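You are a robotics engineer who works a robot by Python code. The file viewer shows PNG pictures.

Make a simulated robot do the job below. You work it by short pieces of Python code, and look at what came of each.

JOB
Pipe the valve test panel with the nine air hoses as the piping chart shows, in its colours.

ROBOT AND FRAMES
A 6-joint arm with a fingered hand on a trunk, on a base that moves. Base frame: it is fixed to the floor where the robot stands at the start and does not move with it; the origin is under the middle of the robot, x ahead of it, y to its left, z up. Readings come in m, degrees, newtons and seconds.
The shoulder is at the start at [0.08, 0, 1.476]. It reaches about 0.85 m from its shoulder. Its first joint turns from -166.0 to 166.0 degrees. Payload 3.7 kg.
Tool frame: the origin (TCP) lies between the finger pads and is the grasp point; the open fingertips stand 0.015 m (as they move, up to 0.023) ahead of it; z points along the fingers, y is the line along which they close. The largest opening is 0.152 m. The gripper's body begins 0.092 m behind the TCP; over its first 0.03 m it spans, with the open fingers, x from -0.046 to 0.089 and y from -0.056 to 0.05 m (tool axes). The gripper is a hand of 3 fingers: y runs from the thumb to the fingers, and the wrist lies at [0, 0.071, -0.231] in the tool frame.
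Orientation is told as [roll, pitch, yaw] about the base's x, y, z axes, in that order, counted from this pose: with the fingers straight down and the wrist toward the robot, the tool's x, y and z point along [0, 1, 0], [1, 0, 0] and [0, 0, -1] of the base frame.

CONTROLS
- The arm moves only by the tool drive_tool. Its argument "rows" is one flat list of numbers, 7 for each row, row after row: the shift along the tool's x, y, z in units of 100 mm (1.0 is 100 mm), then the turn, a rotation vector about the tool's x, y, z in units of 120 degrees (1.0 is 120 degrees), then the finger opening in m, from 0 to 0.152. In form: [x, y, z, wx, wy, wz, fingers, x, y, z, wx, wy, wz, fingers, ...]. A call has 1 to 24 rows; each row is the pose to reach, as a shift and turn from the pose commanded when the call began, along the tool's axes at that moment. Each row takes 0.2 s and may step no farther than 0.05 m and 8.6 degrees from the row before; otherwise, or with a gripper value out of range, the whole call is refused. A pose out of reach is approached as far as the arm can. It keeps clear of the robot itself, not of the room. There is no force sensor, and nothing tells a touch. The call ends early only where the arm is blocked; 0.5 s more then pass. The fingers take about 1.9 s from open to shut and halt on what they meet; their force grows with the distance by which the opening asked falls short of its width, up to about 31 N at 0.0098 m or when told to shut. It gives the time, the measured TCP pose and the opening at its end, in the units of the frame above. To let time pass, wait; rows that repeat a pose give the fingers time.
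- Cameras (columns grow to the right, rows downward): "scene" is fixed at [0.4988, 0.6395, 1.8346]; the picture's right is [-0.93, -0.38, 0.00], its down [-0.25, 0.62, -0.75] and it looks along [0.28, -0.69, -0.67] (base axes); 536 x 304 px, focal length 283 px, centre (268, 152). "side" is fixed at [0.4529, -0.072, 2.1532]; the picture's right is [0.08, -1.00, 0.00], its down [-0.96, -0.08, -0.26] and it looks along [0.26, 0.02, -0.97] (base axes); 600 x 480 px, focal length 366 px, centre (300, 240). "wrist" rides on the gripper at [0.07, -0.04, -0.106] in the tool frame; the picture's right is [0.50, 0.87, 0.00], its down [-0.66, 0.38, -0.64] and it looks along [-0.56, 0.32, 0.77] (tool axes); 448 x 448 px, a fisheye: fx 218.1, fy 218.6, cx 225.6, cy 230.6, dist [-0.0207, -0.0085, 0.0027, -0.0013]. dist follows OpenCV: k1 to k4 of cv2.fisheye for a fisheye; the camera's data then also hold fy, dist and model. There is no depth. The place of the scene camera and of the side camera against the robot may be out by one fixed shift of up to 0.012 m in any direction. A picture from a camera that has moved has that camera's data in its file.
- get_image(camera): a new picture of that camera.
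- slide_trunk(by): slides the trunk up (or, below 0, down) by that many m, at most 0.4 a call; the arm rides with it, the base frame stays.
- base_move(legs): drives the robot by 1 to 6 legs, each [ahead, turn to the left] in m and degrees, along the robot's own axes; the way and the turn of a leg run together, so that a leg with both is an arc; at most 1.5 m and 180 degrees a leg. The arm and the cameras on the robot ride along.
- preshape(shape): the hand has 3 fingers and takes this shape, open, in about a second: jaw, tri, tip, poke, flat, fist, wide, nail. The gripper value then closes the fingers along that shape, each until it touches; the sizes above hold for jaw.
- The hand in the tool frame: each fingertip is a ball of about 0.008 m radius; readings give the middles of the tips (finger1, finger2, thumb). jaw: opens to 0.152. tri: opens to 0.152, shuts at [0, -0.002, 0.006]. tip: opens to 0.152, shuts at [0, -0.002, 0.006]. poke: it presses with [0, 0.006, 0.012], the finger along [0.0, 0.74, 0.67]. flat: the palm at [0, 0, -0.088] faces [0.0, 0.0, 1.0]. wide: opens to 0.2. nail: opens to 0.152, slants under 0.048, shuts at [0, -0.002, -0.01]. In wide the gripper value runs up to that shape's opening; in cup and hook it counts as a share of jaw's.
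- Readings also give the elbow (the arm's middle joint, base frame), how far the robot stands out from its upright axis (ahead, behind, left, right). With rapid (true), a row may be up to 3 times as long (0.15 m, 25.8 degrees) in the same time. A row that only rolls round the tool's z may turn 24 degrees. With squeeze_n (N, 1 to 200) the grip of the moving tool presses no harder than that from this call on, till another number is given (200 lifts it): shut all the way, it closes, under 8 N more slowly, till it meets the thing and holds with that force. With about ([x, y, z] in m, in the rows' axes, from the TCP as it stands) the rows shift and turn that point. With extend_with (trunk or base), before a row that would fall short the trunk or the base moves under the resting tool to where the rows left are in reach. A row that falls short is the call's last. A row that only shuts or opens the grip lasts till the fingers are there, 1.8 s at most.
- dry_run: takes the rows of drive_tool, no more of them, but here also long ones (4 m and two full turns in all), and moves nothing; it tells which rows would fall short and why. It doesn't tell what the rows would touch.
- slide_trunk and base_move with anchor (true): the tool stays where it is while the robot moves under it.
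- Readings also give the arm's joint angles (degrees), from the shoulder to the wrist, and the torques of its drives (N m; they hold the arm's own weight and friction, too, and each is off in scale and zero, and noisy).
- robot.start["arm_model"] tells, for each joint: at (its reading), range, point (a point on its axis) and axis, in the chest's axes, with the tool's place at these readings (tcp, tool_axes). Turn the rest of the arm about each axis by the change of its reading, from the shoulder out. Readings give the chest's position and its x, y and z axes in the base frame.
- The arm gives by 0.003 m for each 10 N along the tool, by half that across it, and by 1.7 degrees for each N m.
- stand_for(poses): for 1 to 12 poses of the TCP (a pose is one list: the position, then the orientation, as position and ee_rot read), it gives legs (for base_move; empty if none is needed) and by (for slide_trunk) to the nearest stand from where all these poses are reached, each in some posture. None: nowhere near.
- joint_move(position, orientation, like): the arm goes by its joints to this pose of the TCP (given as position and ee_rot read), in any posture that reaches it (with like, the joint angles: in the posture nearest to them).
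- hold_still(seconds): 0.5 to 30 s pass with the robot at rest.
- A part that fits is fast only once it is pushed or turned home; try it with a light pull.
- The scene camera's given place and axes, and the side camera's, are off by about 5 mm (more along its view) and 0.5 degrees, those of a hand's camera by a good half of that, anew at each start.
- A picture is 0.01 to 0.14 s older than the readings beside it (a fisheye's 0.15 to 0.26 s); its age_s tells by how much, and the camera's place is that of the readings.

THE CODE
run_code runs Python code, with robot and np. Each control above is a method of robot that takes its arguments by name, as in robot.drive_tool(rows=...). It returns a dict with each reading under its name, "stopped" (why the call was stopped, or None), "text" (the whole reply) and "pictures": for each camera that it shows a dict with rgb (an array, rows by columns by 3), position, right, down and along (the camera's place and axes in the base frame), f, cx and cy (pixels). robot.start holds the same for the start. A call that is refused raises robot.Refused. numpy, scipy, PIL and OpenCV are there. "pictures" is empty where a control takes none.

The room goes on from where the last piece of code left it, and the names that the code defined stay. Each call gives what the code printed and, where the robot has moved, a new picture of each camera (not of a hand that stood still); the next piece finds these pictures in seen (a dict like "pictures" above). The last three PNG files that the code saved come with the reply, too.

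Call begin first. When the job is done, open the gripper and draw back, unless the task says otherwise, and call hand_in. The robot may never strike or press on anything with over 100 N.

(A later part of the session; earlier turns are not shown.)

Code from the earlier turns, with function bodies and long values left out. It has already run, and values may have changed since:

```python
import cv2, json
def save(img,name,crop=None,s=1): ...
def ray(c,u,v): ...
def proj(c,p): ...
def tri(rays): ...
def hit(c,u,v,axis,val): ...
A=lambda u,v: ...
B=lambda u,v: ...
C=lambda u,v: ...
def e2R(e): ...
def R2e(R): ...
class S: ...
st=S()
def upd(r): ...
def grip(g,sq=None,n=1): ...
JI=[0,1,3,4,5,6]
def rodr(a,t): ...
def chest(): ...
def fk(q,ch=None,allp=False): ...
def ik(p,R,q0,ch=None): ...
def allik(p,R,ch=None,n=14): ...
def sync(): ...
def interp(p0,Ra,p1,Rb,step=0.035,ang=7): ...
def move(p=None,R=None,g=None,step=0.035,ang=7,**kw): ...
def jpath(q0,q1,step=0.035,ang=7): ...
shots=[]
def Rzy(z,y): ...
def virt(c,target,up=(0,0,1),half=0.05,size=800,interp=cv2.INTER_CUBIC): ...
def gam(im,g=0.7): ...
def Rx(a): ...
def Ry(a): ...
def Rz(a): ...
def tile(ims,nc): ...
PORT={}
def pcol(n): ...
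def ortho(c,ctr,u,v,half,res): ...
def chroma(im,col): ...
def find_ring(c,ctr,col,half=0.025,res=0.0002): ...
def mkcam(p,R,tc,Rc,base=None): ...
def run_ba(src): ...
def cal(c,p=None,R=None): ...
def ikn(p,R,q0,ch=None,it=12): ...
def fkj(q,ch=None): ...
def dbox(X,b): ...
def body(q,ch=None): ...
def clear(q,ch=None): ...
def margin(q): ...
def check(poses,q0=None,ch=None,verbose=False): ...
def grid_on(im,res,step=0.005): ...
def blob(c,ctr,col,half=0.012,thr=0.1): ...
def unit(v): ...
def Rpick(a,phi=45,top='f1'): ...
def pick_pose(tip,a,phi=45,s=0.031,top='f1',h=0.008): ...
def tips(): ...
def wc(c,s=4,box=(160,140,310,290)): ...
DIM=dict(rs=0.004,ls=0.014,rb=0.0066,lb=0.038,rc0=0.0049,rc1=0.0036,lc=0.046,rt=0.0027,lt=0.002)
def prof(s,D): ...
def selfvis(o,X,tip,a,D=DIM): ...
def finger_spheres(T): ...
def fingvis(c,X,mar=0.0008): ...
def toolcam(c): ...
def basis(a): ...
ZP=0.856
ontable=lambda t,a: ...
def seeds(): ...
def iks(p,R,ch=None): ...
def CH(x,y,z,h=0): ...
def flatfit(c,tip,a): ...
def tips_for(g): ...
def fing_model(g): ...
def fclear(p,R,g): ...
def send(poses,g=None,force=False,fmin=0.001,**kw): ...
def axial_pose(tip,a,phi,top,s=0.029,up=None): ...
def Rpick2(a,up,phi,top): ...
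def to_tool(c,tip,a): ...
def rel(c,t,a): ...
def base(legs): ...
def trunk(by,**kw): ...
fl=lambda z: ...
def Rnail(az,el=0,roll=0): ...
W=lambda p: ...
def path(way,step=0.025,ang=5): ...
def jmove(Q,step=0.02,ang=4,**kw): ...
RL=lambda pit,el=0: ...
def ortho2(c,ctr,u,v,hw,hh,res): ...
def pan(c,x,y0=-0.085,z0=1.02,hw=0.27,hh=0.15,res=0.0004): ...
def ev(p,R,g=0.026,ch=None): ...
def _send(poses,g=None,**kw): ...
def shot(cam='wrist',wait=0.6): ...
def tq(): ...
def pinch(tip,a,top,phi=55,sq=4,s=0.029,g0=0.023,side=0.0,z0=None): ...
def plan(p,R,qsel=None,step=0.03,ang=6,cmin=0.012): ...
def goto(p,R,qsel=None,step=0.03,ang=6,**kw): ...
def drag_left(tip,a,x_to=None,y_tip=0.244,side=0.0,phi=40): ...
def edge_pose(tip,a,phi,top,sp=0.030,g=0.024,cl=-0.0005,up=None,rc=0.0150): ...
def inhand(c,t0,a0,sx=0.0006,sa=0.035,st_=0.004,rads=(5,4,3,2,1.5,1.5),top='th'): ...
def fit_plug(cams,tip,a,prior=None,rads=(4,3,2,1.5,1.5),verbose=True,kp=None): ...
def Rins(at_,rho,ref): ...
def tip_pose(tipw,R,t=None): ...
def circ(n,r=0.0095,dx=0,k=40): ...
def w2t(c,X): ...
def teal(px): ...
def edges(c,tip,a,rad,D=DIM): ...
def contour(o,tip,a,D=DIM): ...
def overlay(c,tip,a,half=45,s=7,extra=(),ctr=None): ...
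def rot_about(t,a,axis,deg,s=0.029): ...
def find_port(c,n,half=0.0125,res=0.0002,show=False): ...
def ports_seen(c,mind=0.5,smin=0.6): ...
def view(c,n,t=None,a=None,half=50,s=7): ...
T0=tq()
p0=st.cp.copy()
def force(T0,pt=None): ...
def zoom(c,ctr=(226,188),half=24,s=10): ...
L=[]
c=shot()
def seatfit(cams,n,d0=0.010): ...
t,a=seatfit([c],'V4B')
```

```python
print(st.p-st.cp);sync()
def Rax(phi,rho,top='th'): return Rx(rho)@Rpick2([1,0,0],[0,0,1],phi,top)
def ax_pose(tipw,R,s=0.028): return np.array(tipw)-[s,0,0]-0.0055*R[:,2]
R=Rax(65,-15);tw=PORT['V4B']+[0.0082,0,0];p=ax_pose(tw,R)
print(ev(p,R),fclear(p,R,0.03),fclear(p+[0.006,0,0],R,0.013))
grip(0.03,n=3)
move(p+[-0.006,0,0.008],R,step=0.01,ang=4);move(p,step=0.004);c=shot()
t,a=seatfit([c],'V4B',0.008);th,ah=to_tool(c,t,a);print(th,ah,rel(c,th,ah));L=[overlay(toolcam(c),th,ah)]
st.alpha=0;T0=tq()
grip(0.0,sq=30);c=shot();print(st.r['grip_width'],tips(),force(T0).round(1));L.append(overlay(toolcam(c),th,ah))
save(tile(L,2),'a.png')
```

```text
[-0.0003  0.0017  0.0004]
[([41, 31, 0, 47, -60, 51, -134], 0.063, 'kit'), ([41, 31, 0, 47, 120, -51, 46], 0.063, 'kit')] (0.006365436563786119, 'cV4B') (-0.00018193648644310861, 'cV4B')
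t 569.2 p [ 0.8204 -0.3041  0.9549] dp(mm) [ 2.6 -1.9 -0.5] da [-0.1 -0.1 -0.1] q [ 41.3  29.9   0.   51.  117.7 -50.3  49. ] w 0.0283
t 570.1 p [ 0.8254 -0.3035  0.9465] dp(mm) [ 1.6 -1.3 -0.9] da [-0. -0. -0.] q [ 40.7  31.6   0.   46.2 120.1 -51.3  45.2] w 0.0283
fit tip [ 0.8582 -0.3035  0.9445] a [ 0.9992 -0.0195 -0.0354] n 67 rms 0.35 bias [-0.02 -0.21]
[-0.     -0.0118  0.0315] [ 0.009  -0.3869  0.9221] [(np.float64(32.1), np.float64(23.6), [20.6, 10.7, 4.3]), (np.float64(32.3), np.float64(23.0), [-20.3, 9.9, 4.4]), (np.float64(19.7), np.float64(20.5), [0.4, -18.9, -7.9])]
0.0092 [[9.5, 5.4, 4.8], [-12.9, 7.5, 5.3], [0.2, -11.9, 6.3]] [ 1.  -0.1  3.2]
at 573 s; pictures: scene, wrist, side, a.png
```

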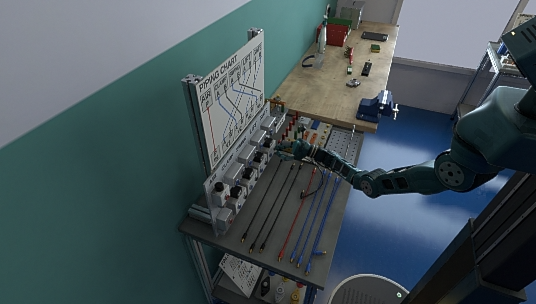

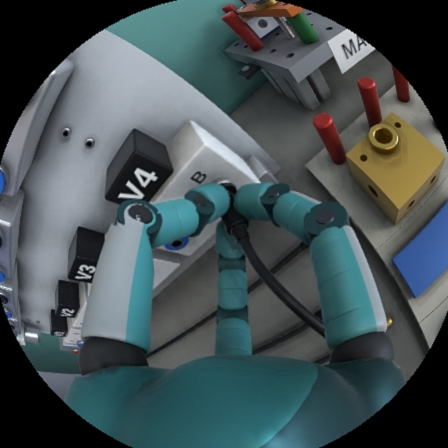

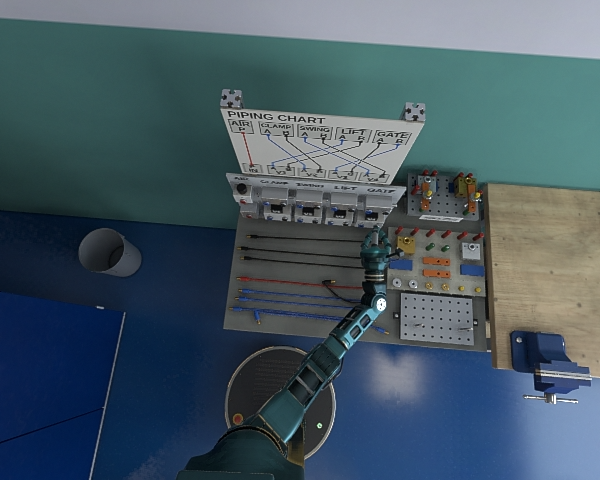

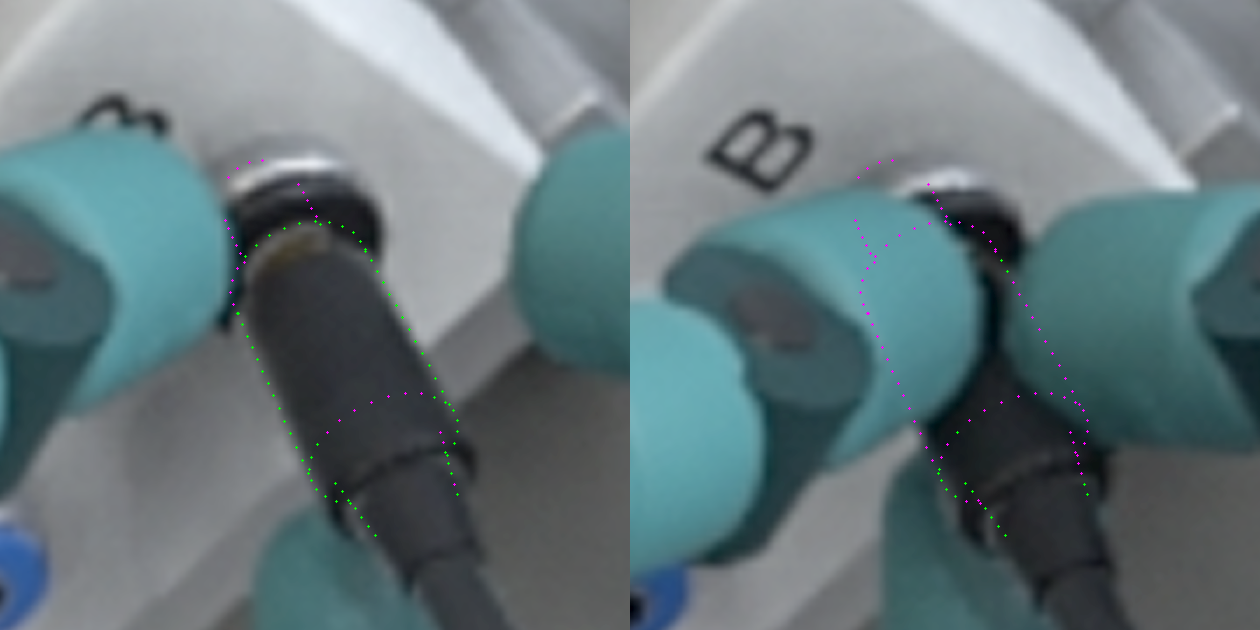

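```python
grip(0.03,n=4);c=shot();print(st.p-st.cp)
t,a=fit_plug([c],PORT['V4B']+[0.003,0,0],[1,0,0],prior=lambda t,a:np.r_[(t-PORT['V4B'])[1:]/0.0015,a[1:]/0.05],rads=(3,2,1.5))
th,ah=to_tool(c,t,a);print(rel(c,th,ah));L=[overlay(toolcam(c),th,ah,extra=[w2t(c,circ('V4B'))])]
d=th-(np.array([0,0,0.0055])+ah*0.029);print(d)
move(st.cp+st.cR@d,force=True);c=shot();th,ah=fit_plug([toolcam(c)],th-d,ah,prior=lambda t,a:np.r_[(t-th+d)/0.0015,(a-ah)/0.03],rads=(2,1.5));L.append(overlay(toolcam(c),th,ah))
T0=tq();grip(0.0,sq=30);c=shot();print(st.r['grip_width'],tips(),force(T0).round(1));L.append(overlay(toolcam(c),th,ah))
save(tile(L,3),'a.png')
```

```text
[ 0.0015 -0.0005  0.0001]
fit tip [ 0.8553 -0.3033  0.9447] a [ 0.9991 -0.0364  0.0239] n 76 rms 0.25 bias [-0.15 -0.19]
[(np.float64(28.6), np.float64(23.2), [21.5, 8.2, 2.9]), (np.float64(29.1), np.float64(21.5), [-18.2, 9.8, 5.6]), (np.float64(14.6), np.float64(20.9), [1.2, -18.8, -9.1])]
[-0.0015  0.0022 -0.0032]
t 575.8 p [ 0.8224 -0.3018  0.9463] dp(mm) [ 2.  -0.4  0.1] da [-0.1  0.1 -0.1] q [ 40.9  30.5   0.   47.9 119.5 -51.1  46.1] w 0.0293
fit tip [ 0.0014 -0.0126  0.0319] a [ 0.0467 -0.4316  0.9009] n 70 rms 0.24 bias [-0.2  -0.12]
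0.0122 [[10.0, 5.8, 5.5], [-10.3, 6.6, 5.0], [0.2, -12.7, 4.8]] [ 1.9 -0.1  2.6]
at 579 s; pictures: scene, wrist, side, a.png
```

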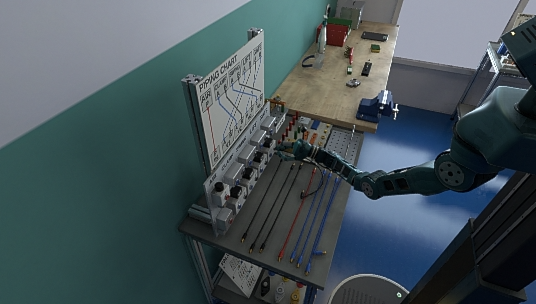

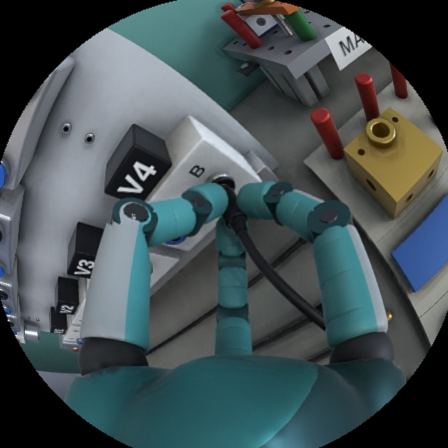

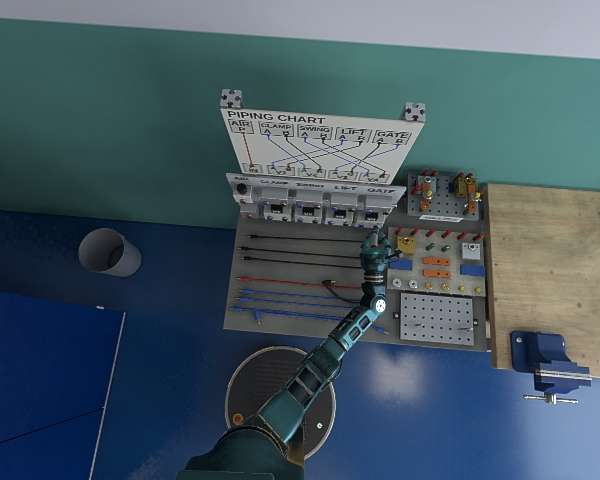

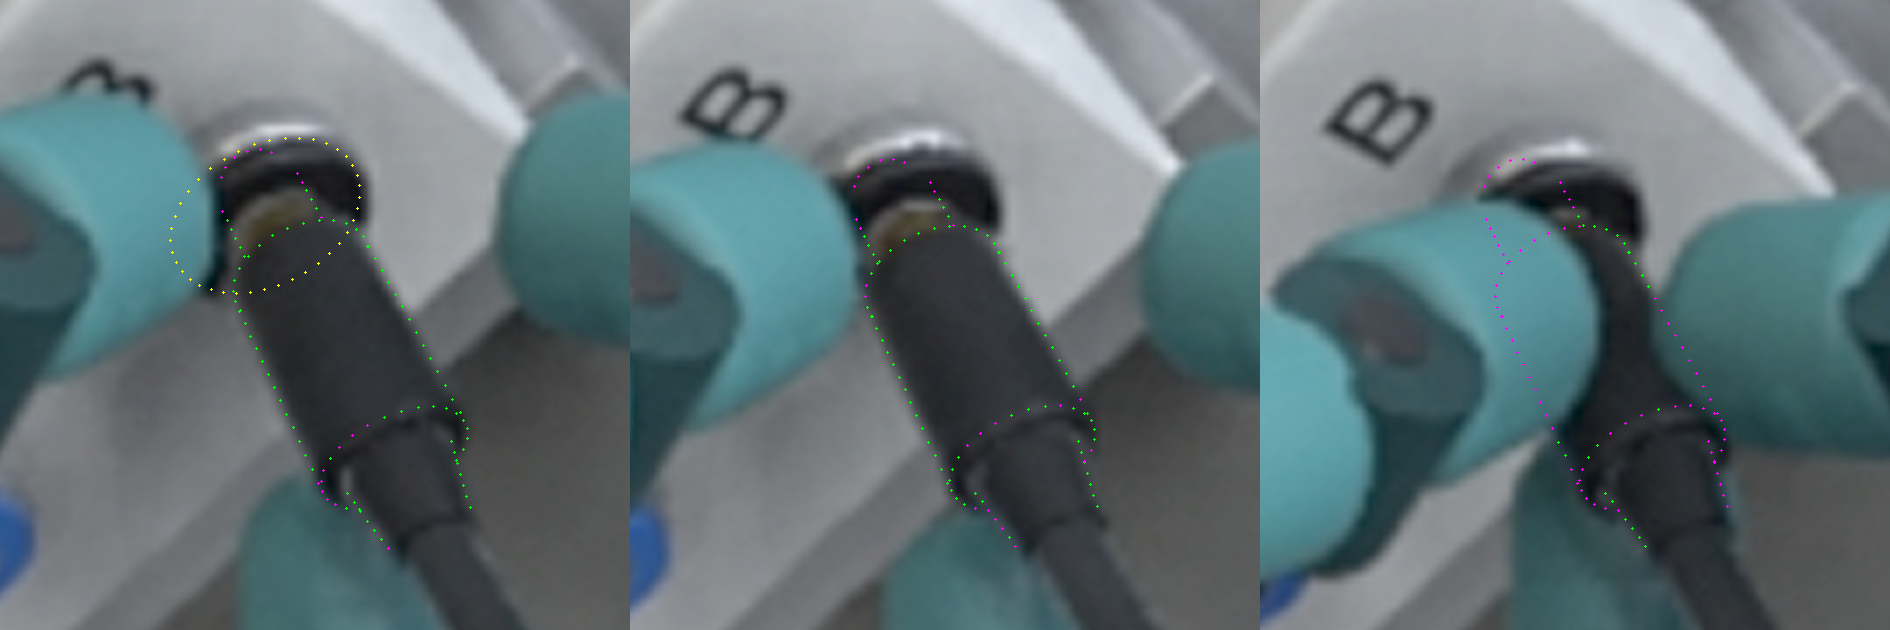

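```python
L=[];p0=st.cp.copy();d0=st.p-st.cp
for dx in np.arange(0.002,0.0185,0.002):
    move(p0+[dx,0,0],quiet=True,force=True);c=shot();F=force(T0);print(round(dx,3),((st.p-st.cp-d0)*1000).round(1),F.round(1),tips());L.append(zoom(c,(232,205),32,7))
    if np.linalg.norm(F)>24: break
save(tile(L,4),'a.png')
```

```text
0.002 [-1.9  0.1  0. ] [-0.9 -0.3  3.1] [[10.0, 5.8, 5.5], [-10.3, 6.6, 5.0], [0.2, -12.7, 4.8]]
0.004 [-3.7  0.   0. ] [-3.7  0.4  3.3] [[10.0, 5.8, 5.5], [-10.3, 6.6, 5.0], [0.2, -12.7, 4.8]]
0.006 [-5.5 -0.1  0.1] [-7.4  1.2  3.5] [[10.0, 5.8, 5.5], [-10.3, 6.6, 5.0], [0.2, -12.7, 4.8]]
0.008 [-6.9 -2.7  0. ] [-10.9   0.8   3.8] [[10.0, 5.8, 5.5], [-10.3, 6.6, 5.0], [0.0, -12.5, 4.7]]
0.01 [-8.4 -2.9  0.1] [-13.    1.6   3.7] [[10.0, 5.8, 5.5], [-10.3, 6.6, 5.0], [-0.1, -11.8, 5.3]]
0.012 [-6.  -1.7  0.2] [-12.    1.7   3.4] [[10.0, 5.8, 5.5], [-10.3, 6.6, 5.0], [-0.1, -11.8, 5.3]]
0.014 [-7.5 -2.3 -0.1] [-13.7   2.2   3.5] [[10.0, 5.8, 5.5], [-10.3, 6.6, 5.0], [-0.1, -11.8, 5.3]]
0.016 [-9.4 -2.3 -0.1] [-15.6   2.    3.5] [[10.0, 5.8, 5.5], [-10.3, 6.6, 5.0], [-0.1, -11.8, 5.3]]
0.018 [-10.4  -2.   -0.5] [-19.6   2.7   4.2] [[10.0, 5.8, 5.5], [-10.3, 6.6, 5.0], [0.5, -11.5, 3.7]]
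at 589 s; pictures: scene, wrist, side, a.png
```

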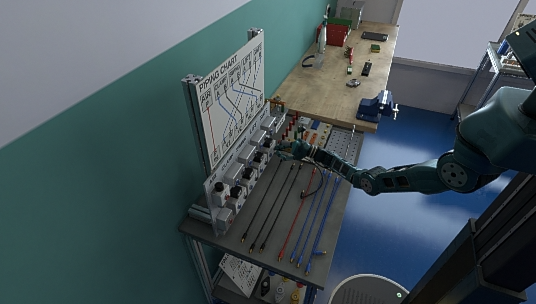

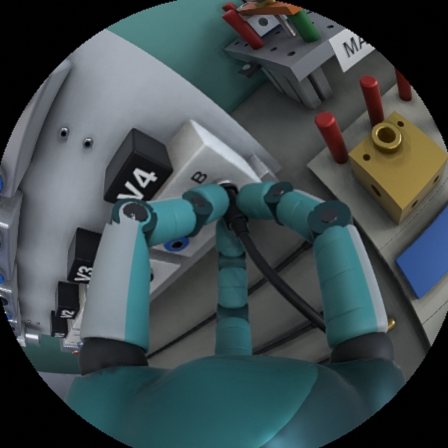

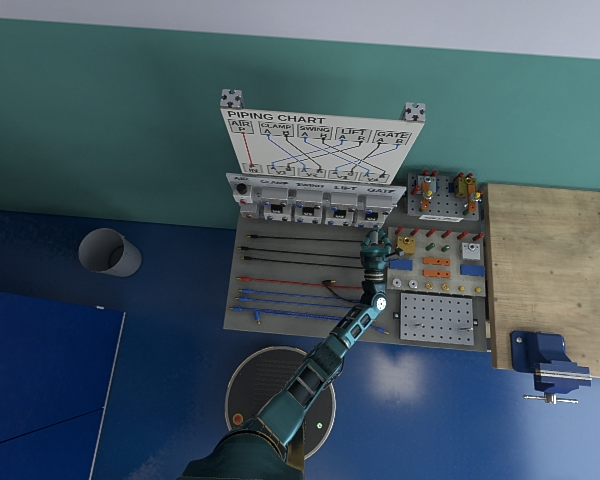

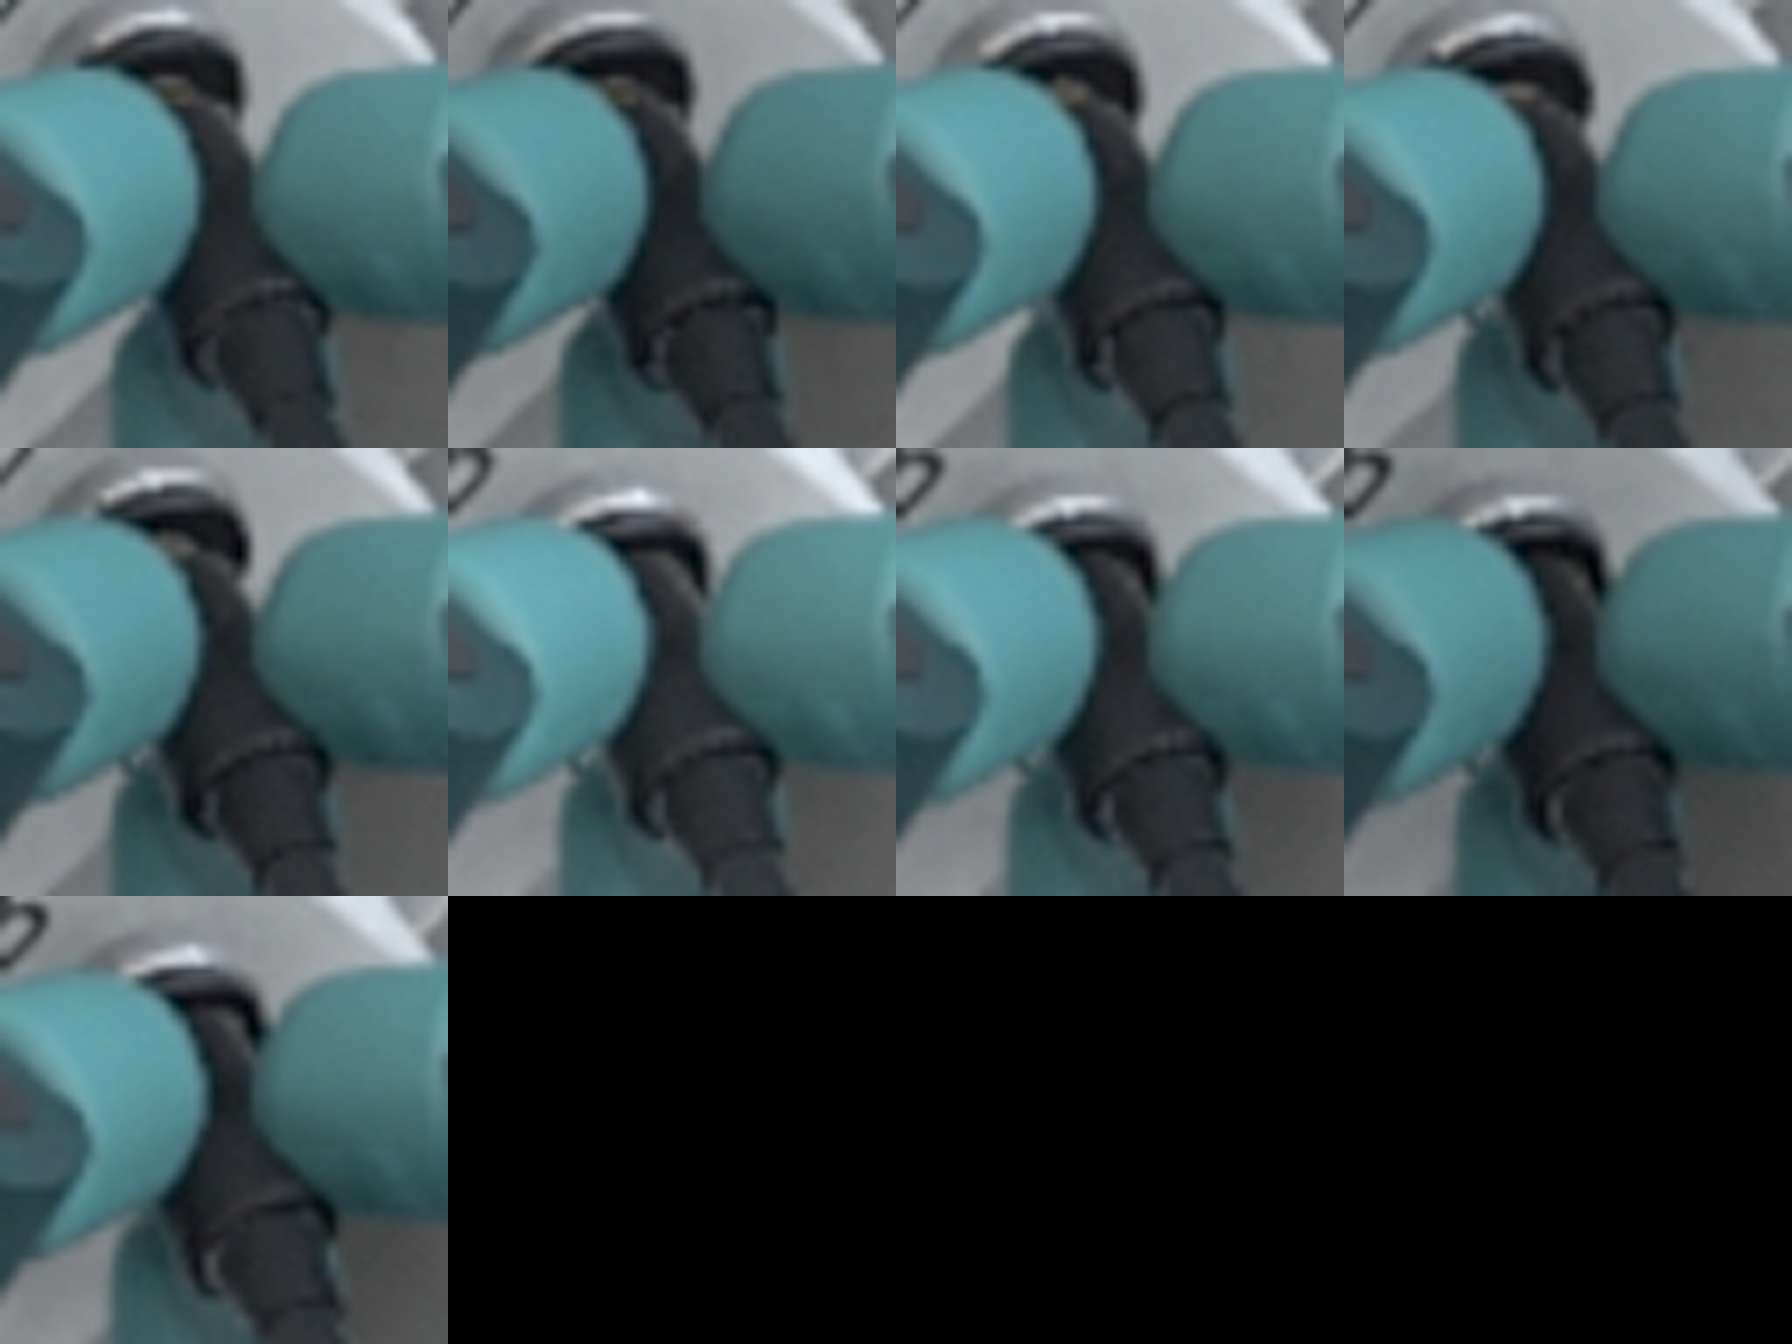

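```python
for dx in (0.010,0.0065,0.003,0.0,-0.003):
    move(p0+[dx,0,0],quiet=True,force=True);upd(robot.hold_still(seconds=0.5));F=force(T0);print(round(dx,4),'x',round((st.p[0]-p0[0]-d0[0])*1000,1),F.round(1))
move(p0+[0.006,0,0],quiet=True,force=True)
grip(0.04,n=4);st.alpha=0.3
move(st.cp+[-0.012,0,0.018],Rax(32,-15),force=True);c=shot()
t,a=seatfit([c],'V4B',0.014)
save(tile([overlay(c,t,a,extra=[circ('V4B')]),zoom(c,tuple(proj(c,PORT['V4B']-[0.01,0,0]).astype(int)),35,9)],2),'a.png')
```

```text
0.01 x 5.9 [-7.2  0.6  2.9]
0.0065 x 5.6 [ 0.3 -0.1  2.8]
0.003 x 4.5 [ 5.9 -0.5  3.1]
0.0 x 5.5 [10.8 -1.1  2.9]
-0.003 x 0.6 [11.2 -1.3  2.3]
t 598.6 p [ 0.8149 -0.3021  0.964 ] dp(mm) [ 0.5 -0.7 -0.2] da [-0.1 -0.1  0.1] q [ 34.1  32.6   0.   74.6  40.9 -44.8 123.2] w 0.0411
fit tip [ 0.8643 -0.3034  0.945 ] a [ 0.9998 -0.0187  0.0096] n 45 rms 0.34 bias [ 0.   -0.23]
at 599 s; pictures: scene, wrist, side, a.png
```

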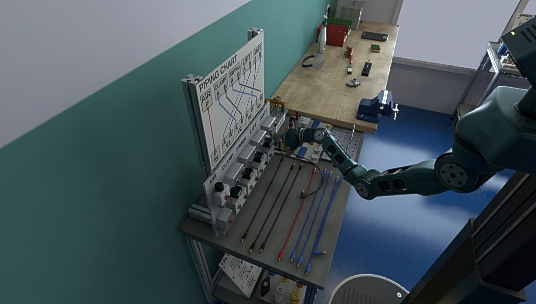

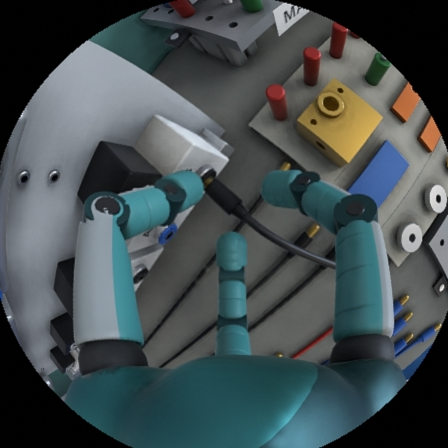

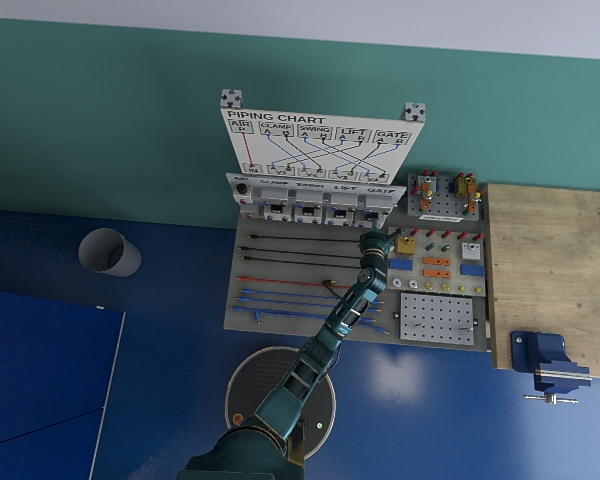

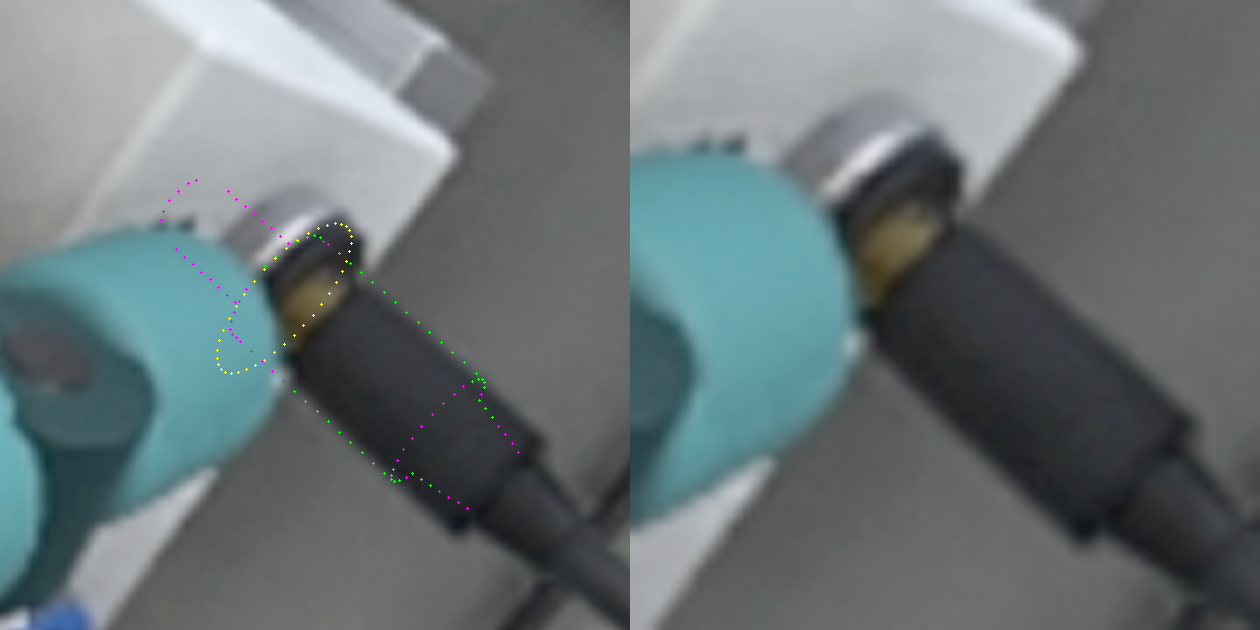

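```python
def settle(w=0.5): return upd(robot.hold_still(seconds=w))
def seat(n,rho=-15,phi=68,top='th',d=0.0084,s=0.029,fmax=19,pull=True):
    R=Rax(phi,rho,top);p=ax_pose(PORT[n]+[d,0,0],R,s);st.alpha=0.3
    if abs(st.g-0.03)>0.004: grip(0.03,n=4)
    up=Rx(rho)@[0,0,1]
    move(p+[-0.004,0,0]+up*0.006,R,step=0.012,ang=5,quiet=True);move(p+[-0.002,0,0]+up*0.001,quiet=True);move(p,quiet=True);c=shot()
    tp,ap=to_tool(c,PORT[n]+[d,0,0],np.array([1.,0,0]))
    t,a=fit_plug([toolcam(c)],tp,ap,prior=lambda t,a:np.r_[(t-tp)/0.001,(a-ap)/0.02],rads=(2.5,2,1.5),verbose=False);dd=st.cR@(t-tp);print('plug vs expected',(dd*1000).round(1))
    im0=overlay(toolcam(c),t,a,half=36,s=6)
    st.alpha=0
    if np.linalg.norm(dd[1:])>0.0008: move(p+np.clip(dd,-0.002,0.002)*[0,1,1],quiet=True,force=True)
    grip(0.0,sq=30);settle();T0=tq();p0=st.cp.copy();x0=st.p[0];print('gripped',st.r['grip_width'],tips());log=[]
    for dx in np.arange(0.004,0.0205,0.002):
        move(p0+[dx,0,0],quiet=True,force=True);settle();F=force(T0);x=st.p[0]-x0;log.append((round(dx*1000),round(x*1000,1),round(-F[0],1)))
        if -F[0]>fmax or (x>0.0048 and -F[0]>14): break
    print('push (cmd,moved,N)',log);c1=shot(wait=0)
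    back=min(x,0.007);move(p0+[back,0,0],quiet=True,force=True);settle();xa=st.p[0]-x0
    if pull:
        move(p0+[back-0.003,0,0],quiet=True,force=True);settle();print('light pull: moved',round((st.p[0]-x0-xa)*1000,1),'N',round(force(T0)[0],1));move(p0+[back,0,0],quiet=True,force=True)
    print('net travel',round(xa*1000,1))
    grip(0.04,n=4);settle();st.alpha=0.3
    return im0
def inspect(n,rho=-15,phi=32):
    R=Rax(phi,rho);up=Rx(rho)@[0,0,1];grip(0.06,n=3)
    move(PORT[n]+[-0.028,0,0]+up*0.026,R,quiet=True,step=0.015);c=shot()
    return gam(virt(c,PORT[n]-[0.012,0,0],up=(1,0,0),half=0.028,size=432)['rgb'])
im0=seat('V4B');im1=inspect('V4B');save(tile([im0,im1],2),'a.png')
```

```text
plug vs expected [ 0.9 -0.7  0.7]
gripped 0.0101 [[8.4, 5.3, 5.1], [-10.9, 5.9, 6.2], [0.1, -12.0, 5.0]]
push (cmd,moved,N) [(4, np.float64(0.4), np.float64(7.2)), (6, np.float64(0.6), np.float64(9.5)), (8, np.float64(2.0), np.float64(12.4)), (10, np.float64(3.1), np.float64(12.7)), (12, np.float64(3.7), np.float64(14.6)), (14, np.float64(4.1), np.float64(18.5)), (16, np.float64(5.6), np.float64(20.8))]
light pull: moved -0.4 N 2.2
net travel 4.0
Traceback (most recent call last):
  File "code82", line 28, in <module>
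    im0=seat('V4B');im1=inspect('V4B');save(tile([im0,im1],2),'a.png')
                        ~~~~~~~^^^^^^^
  File "code82", line 26, in inspect
    move(PORT[n]+[-0.028,0,0]+up*0.026,R,quiet=True,step=0.015);c=shot()
    ~~~~^^^^^^^^^^^^^^^^^^^^^^^^^^^^^^^^^^^^^^^^^^^^^^^^^^^^^^^
  File "code5", line 27, in move
    return send(interp(st.cp,st.cR,p,R,step,ang),g,**kw)
  File "code33", line 20, in send
    if not force and (not ck['ok'] or fc[0]<min(fmin,f0-1e-4)): raise RuntimeError('not sent: '+str(ck)+str(fc))
                                                                ^^^^^^^^^^^^^^^^^^^^^^^^^^^^^^^^^^^^^^^^^^^^^^^^
RuntimeError: not sent: {'ok': np.True_, 'margin': np.float64(46.7), 'clear': (np.float64(0.035), 'cGAA'), 'jstep': np.float64(16.8), 'q': array([ 33.1,  33. ,   0. ,  75. ,  39.2, -44.8, 125.3])}(-0.003181044591633069, 'low')
at 621 s; pictures: scene, wrist, side
```

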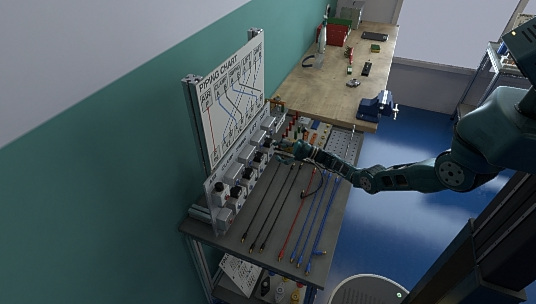

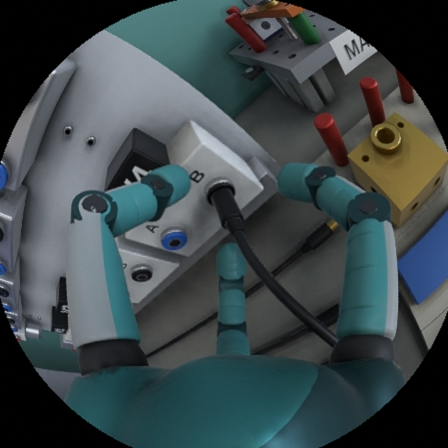

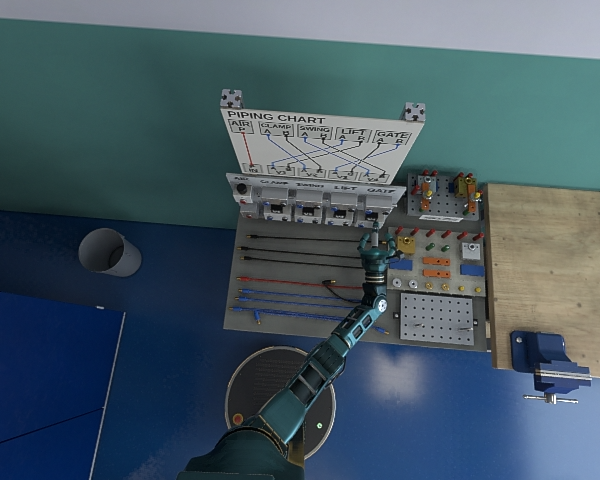

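```python
def inspect(n,rho=-15,phi=32):
    R=Rax(phi,rho);up=Rx(rho)@[0,0,1]
    if st.g>0.045: grip(0.045,n=3)
    send(path([(st.cp+[-0.012,0,0]+up*0.008,st.cR),(PORT[n]+[-0.038,0,0]+up*0.03,R)],0.015,5),quiet=True)
    c=shot();return gam(virt(c,PORT[n]-[0.012,0,0],up=(1,0,0),half=0.028,size=432)['rgb']),c
im1,c=inspect('V4B');t,a=seatfit([c],'V4B',0.012)
save(tile([im0,im1,overlay(c,t,a,half=36,s=6,extra=[circ('V4B')])],3),'a.png')
```

```text
fit tip [ 0.8602 -0.3033  0.945 ] a [ 0.9998 -0.0204 -0.0063] n 71 rms 0.25 bias [ 0.   -0.11]
at 625 s; pictures: scene, wrist, side, a.png
```

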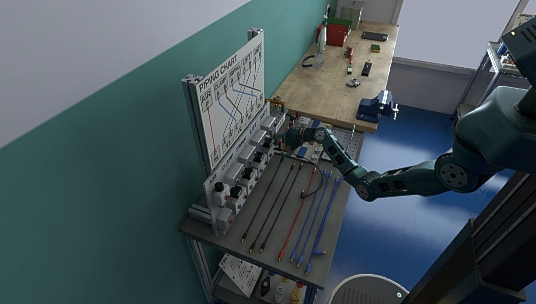

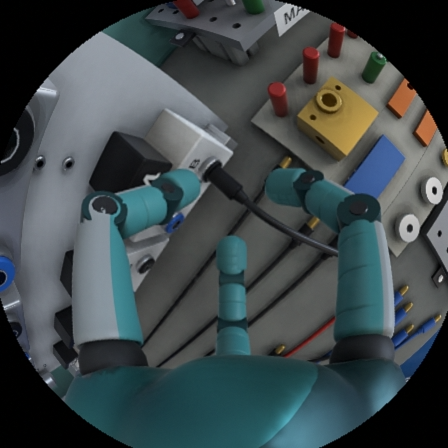

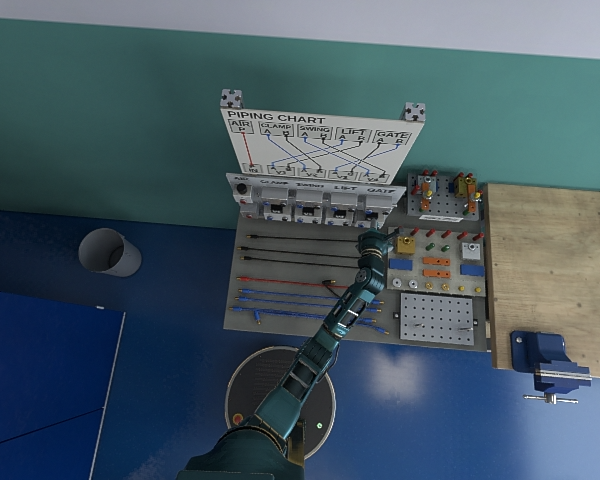

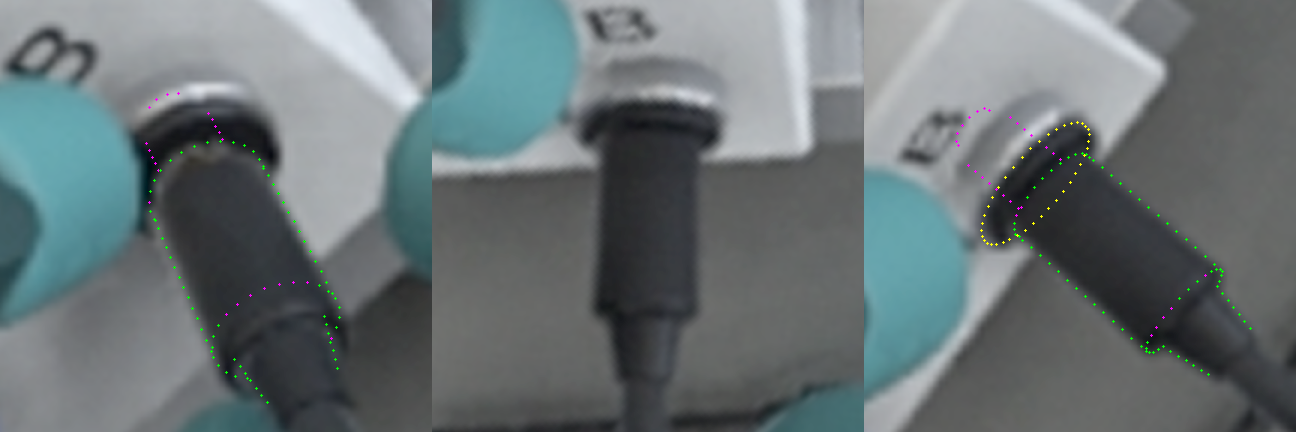

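```python
DIM.update(ls=0.014,lb=0.0376,lc=0.0456)
DONE={'V4B':'k4'}
send(path([(st.cp+[-0.03,0,0.04],st.cR),([0.70,-0.25,1.13],Rz(20)@Rax(30,-15))]))
def tmap(c,ctr=(0.67,-0.09),hw=0.33,hh=0.22,res=0.0005,z=None):
    im=gam(ortho2(c,[ctr[0],ctr[1],ZP if z is None else z],[0,-1,0],[-1,0,0],hw,hh,res));stp=0.05 if hw>0.1 else 0.02
    for y in np.arange(-0.6,0.5,stp):
        u=int((ctr[1]-y+hw)/res);cv2.line(im,(u,0),(u,8),(0,255,0));cv2.putText(im,f'{y:.2f}',(u-18,21),0,0.42,(0,255,0))
        for x in np.arange(0.3,0.95,stp): cv2.circle(im,(u,int((ctr[0]-x+hh)/res)),1,(0,255,0),-1)
    for x in np.arange(0.3,0.95,stp):
        v=int((ctr[0]-x+hh)/res);cv2.line(im,(0,v),(8,v),(0,255,0));cv2.putText(im,f'{x:.2f}',(10,v+4),0,0.42,(0,255,0))
    return im
def fixed():
    s=shot('side',0);s2=shot('scene',0)
    a=gam(cv2.resize(s['rgb'][185:345,205:415],None,fx=4.5,fy=4.5,interpolation=cv2.INTER_CUBIC));b=gam(cv2.resize(s2['rgb'][110:290,195:375],None,fx=4,fy=4,interpolation=cv2.INTER_CUBIC))
    return np.hstack([a,b])
c=shot();save(fixed(),'a.png')
```

```text
t 627.0 p [ 0.7003 -0.25    1.1294] dp(mm) [ 0.3  0.  -0.6] da [-0.   0.4  0.2] q [ 44.4  35.5   0.  113.2  53.7 -92.  137.8] w 0.0459
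at 628 s; pictures: scene, wrist, side, a.png
```

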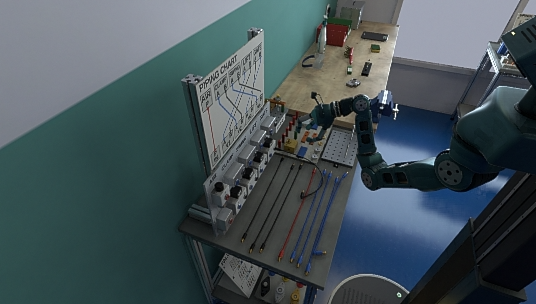

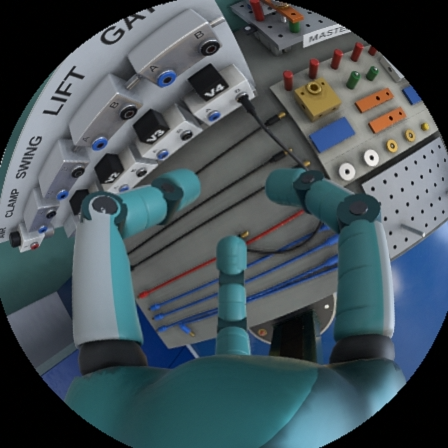

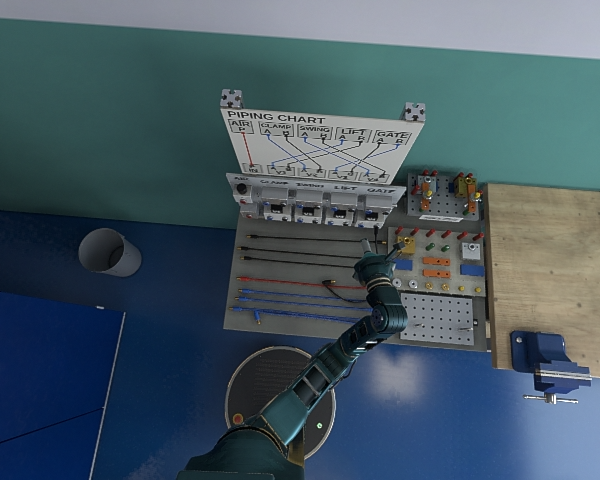

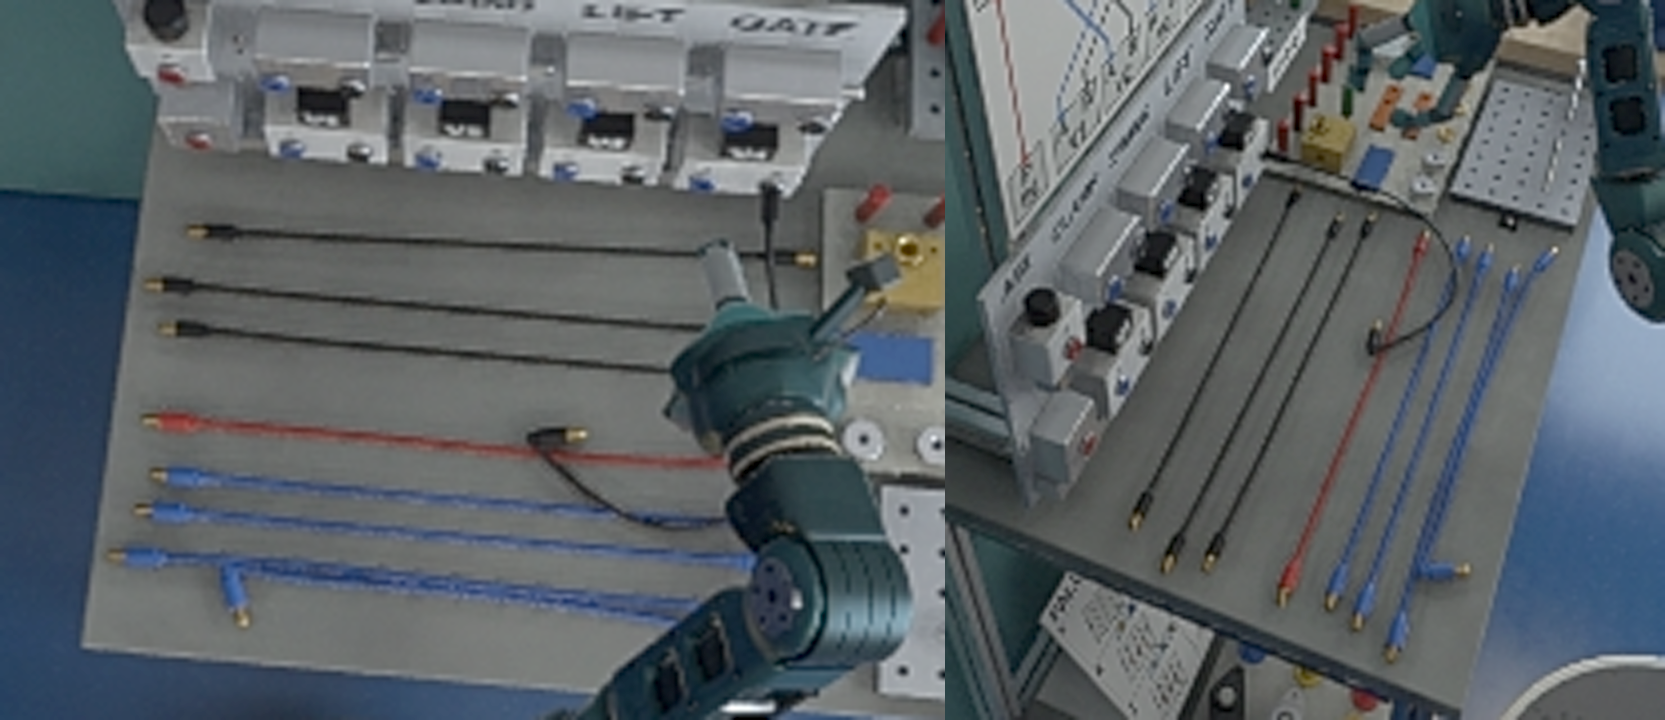

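```python
def hover(xy,az,phi=45,h=0.04,back=0.032,g=0.045,top='th'):
    a=np.array([np.cos(np.radians(az)),np.sin(np.radians(az)),0]);R=Rpick(a,phi,top);p=np.array([xy[0],xy[1],ZP+h])-a*back
    st.alpha=0.3
    if abs(st.g-g)>0.004: grip(g,n=3)
    if np.linalg.norm(st.cp-p)>0.08: goto(p+[0,0,0.07],R,quiet=True)
    move(p,R,quiet=True);print('q',st.q);return shot(),a
def wedge(tip,a,phi=48,side=0.0,s=0.029,z0=None):
    c0,t,a_=pinch(tip,a,'th',phi=phi,sq=3,s=s,side=side,z0=z0)
    move(st.cp+[0,0,0.006],step=0.002,force=True,quiet=True)
    for sq in (6,12,30): grip(0.0,sq=sq,n=2)
    print('squeezed',st.r['grip_width'],tips())
    move(st.cp+[0,0,0.02],step=0.005,force=True,quiet=True);st.alpha=0.3
    c=shot();print('lifted',st.r['grip_width'],tips());return c0,c,t,a_
c,a=hover((0.545,0.18),90)
tip,a=flatfit(c,[0.545,0.181,ZP],a);save(overlay(c,tip,a),'a.png')
```

```text
q [  12.7    2.5    0.    96.4   86.9 -103.    98.1]
fit tip [0.543  0.1812 0.856 ] a [-0.05    0.9987 -0.    ] n 97 rms 0.25 bias [0.02 0.37]
at 634 s; pictures: scene, wrist, side, a.png
```

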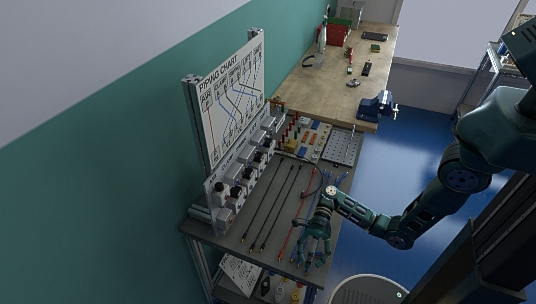

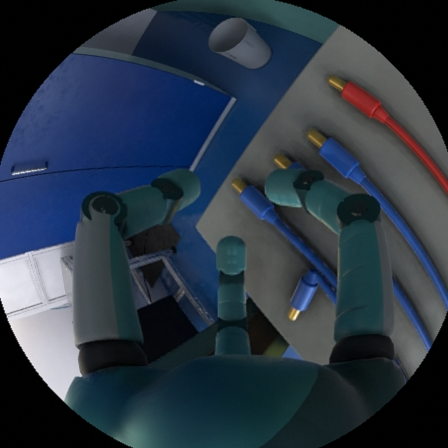

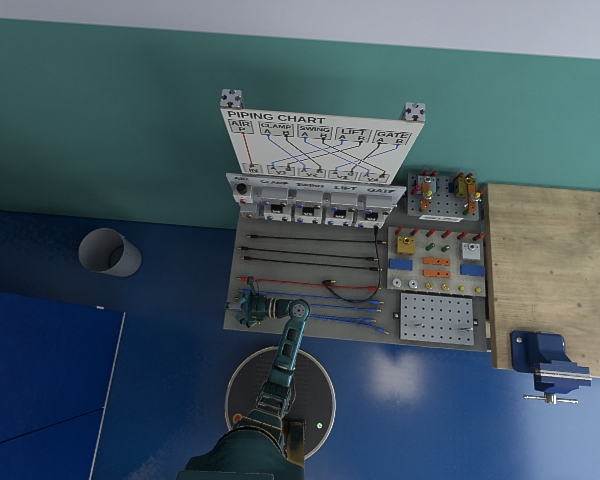

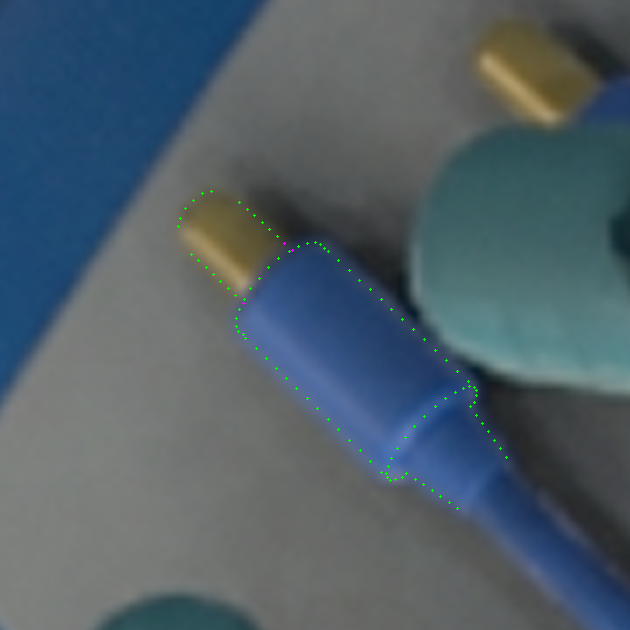

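```python
import inspect as _insp
import types
import dis
c0,c,th,ah=wedge(tip,a)
print(th,ah)
th1,ah1=inhand(c,np.array([0,-0.006,0.035]),unit([0,-0.64,0.77]))
print(rel(c,th1,ah1))
save(np.hstack([overlay(toolcam(c0),th,ah,half=45,s=7,ctr=(228,196)),overlay(toolcam(c),th1,ah1,half=45,s=7,ctr=(228,196))]),'a.png')
save(fixed(),'b.png')
```

```text
fit tip [0.543  0.1816 0.856 ] a [-0.0552  0.9985 -0.    ] n 70 rms 0.26 bias [-0.1   0.27]
  down 0.003 2.2 [-1.  -1.6 -1.5  0. ]
  down 0.0 4.3 [-2.2 -3.4 -3.2  0.3]
fit tip [ 0.0006 -0.0041  0.0322] a [-0.003  -0.6698  0.7425] n 77 rms 0.27 bias [-0.14  0.19]
pinched 0.0013 [[8.9, 4.8, 4.3], [-11.0, 5.9, 7.8], [-0.2, -5.3, 6.4]]
squeezed 0.0008 [[10.2, 6.3, 6.2], [-9.8, 5.9, 7.2], [0.1, 3.6, 1.6]]
lifted 0.0008 [[10.2, 6.3, 6.2], [-9.8, 5.9, 7.2], [0.6, 3.7, 0.5]]
[ 0.0006 -0.0041  0.0322] [-0.003  -0.6698  0.7425]
fit tip [-0.0014 -0.0063  0.0356] a [-0.0457 -0.6619  0.7482] n 29 rms 0.25 bias [-0.36  0.02]
[(np.float64(30.9), np.float64(14.3), [10.2, -7.8, -6.3]), (np.float64(29.0), np.float64(13.7), [-9.7, -6.9, -6.7]), (np.float64(33.0), np.float64(15.8), [0.5, -11.8, -10.4])]
at 647 s; pictures: scene, wrist, side, a.png, b.png
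```

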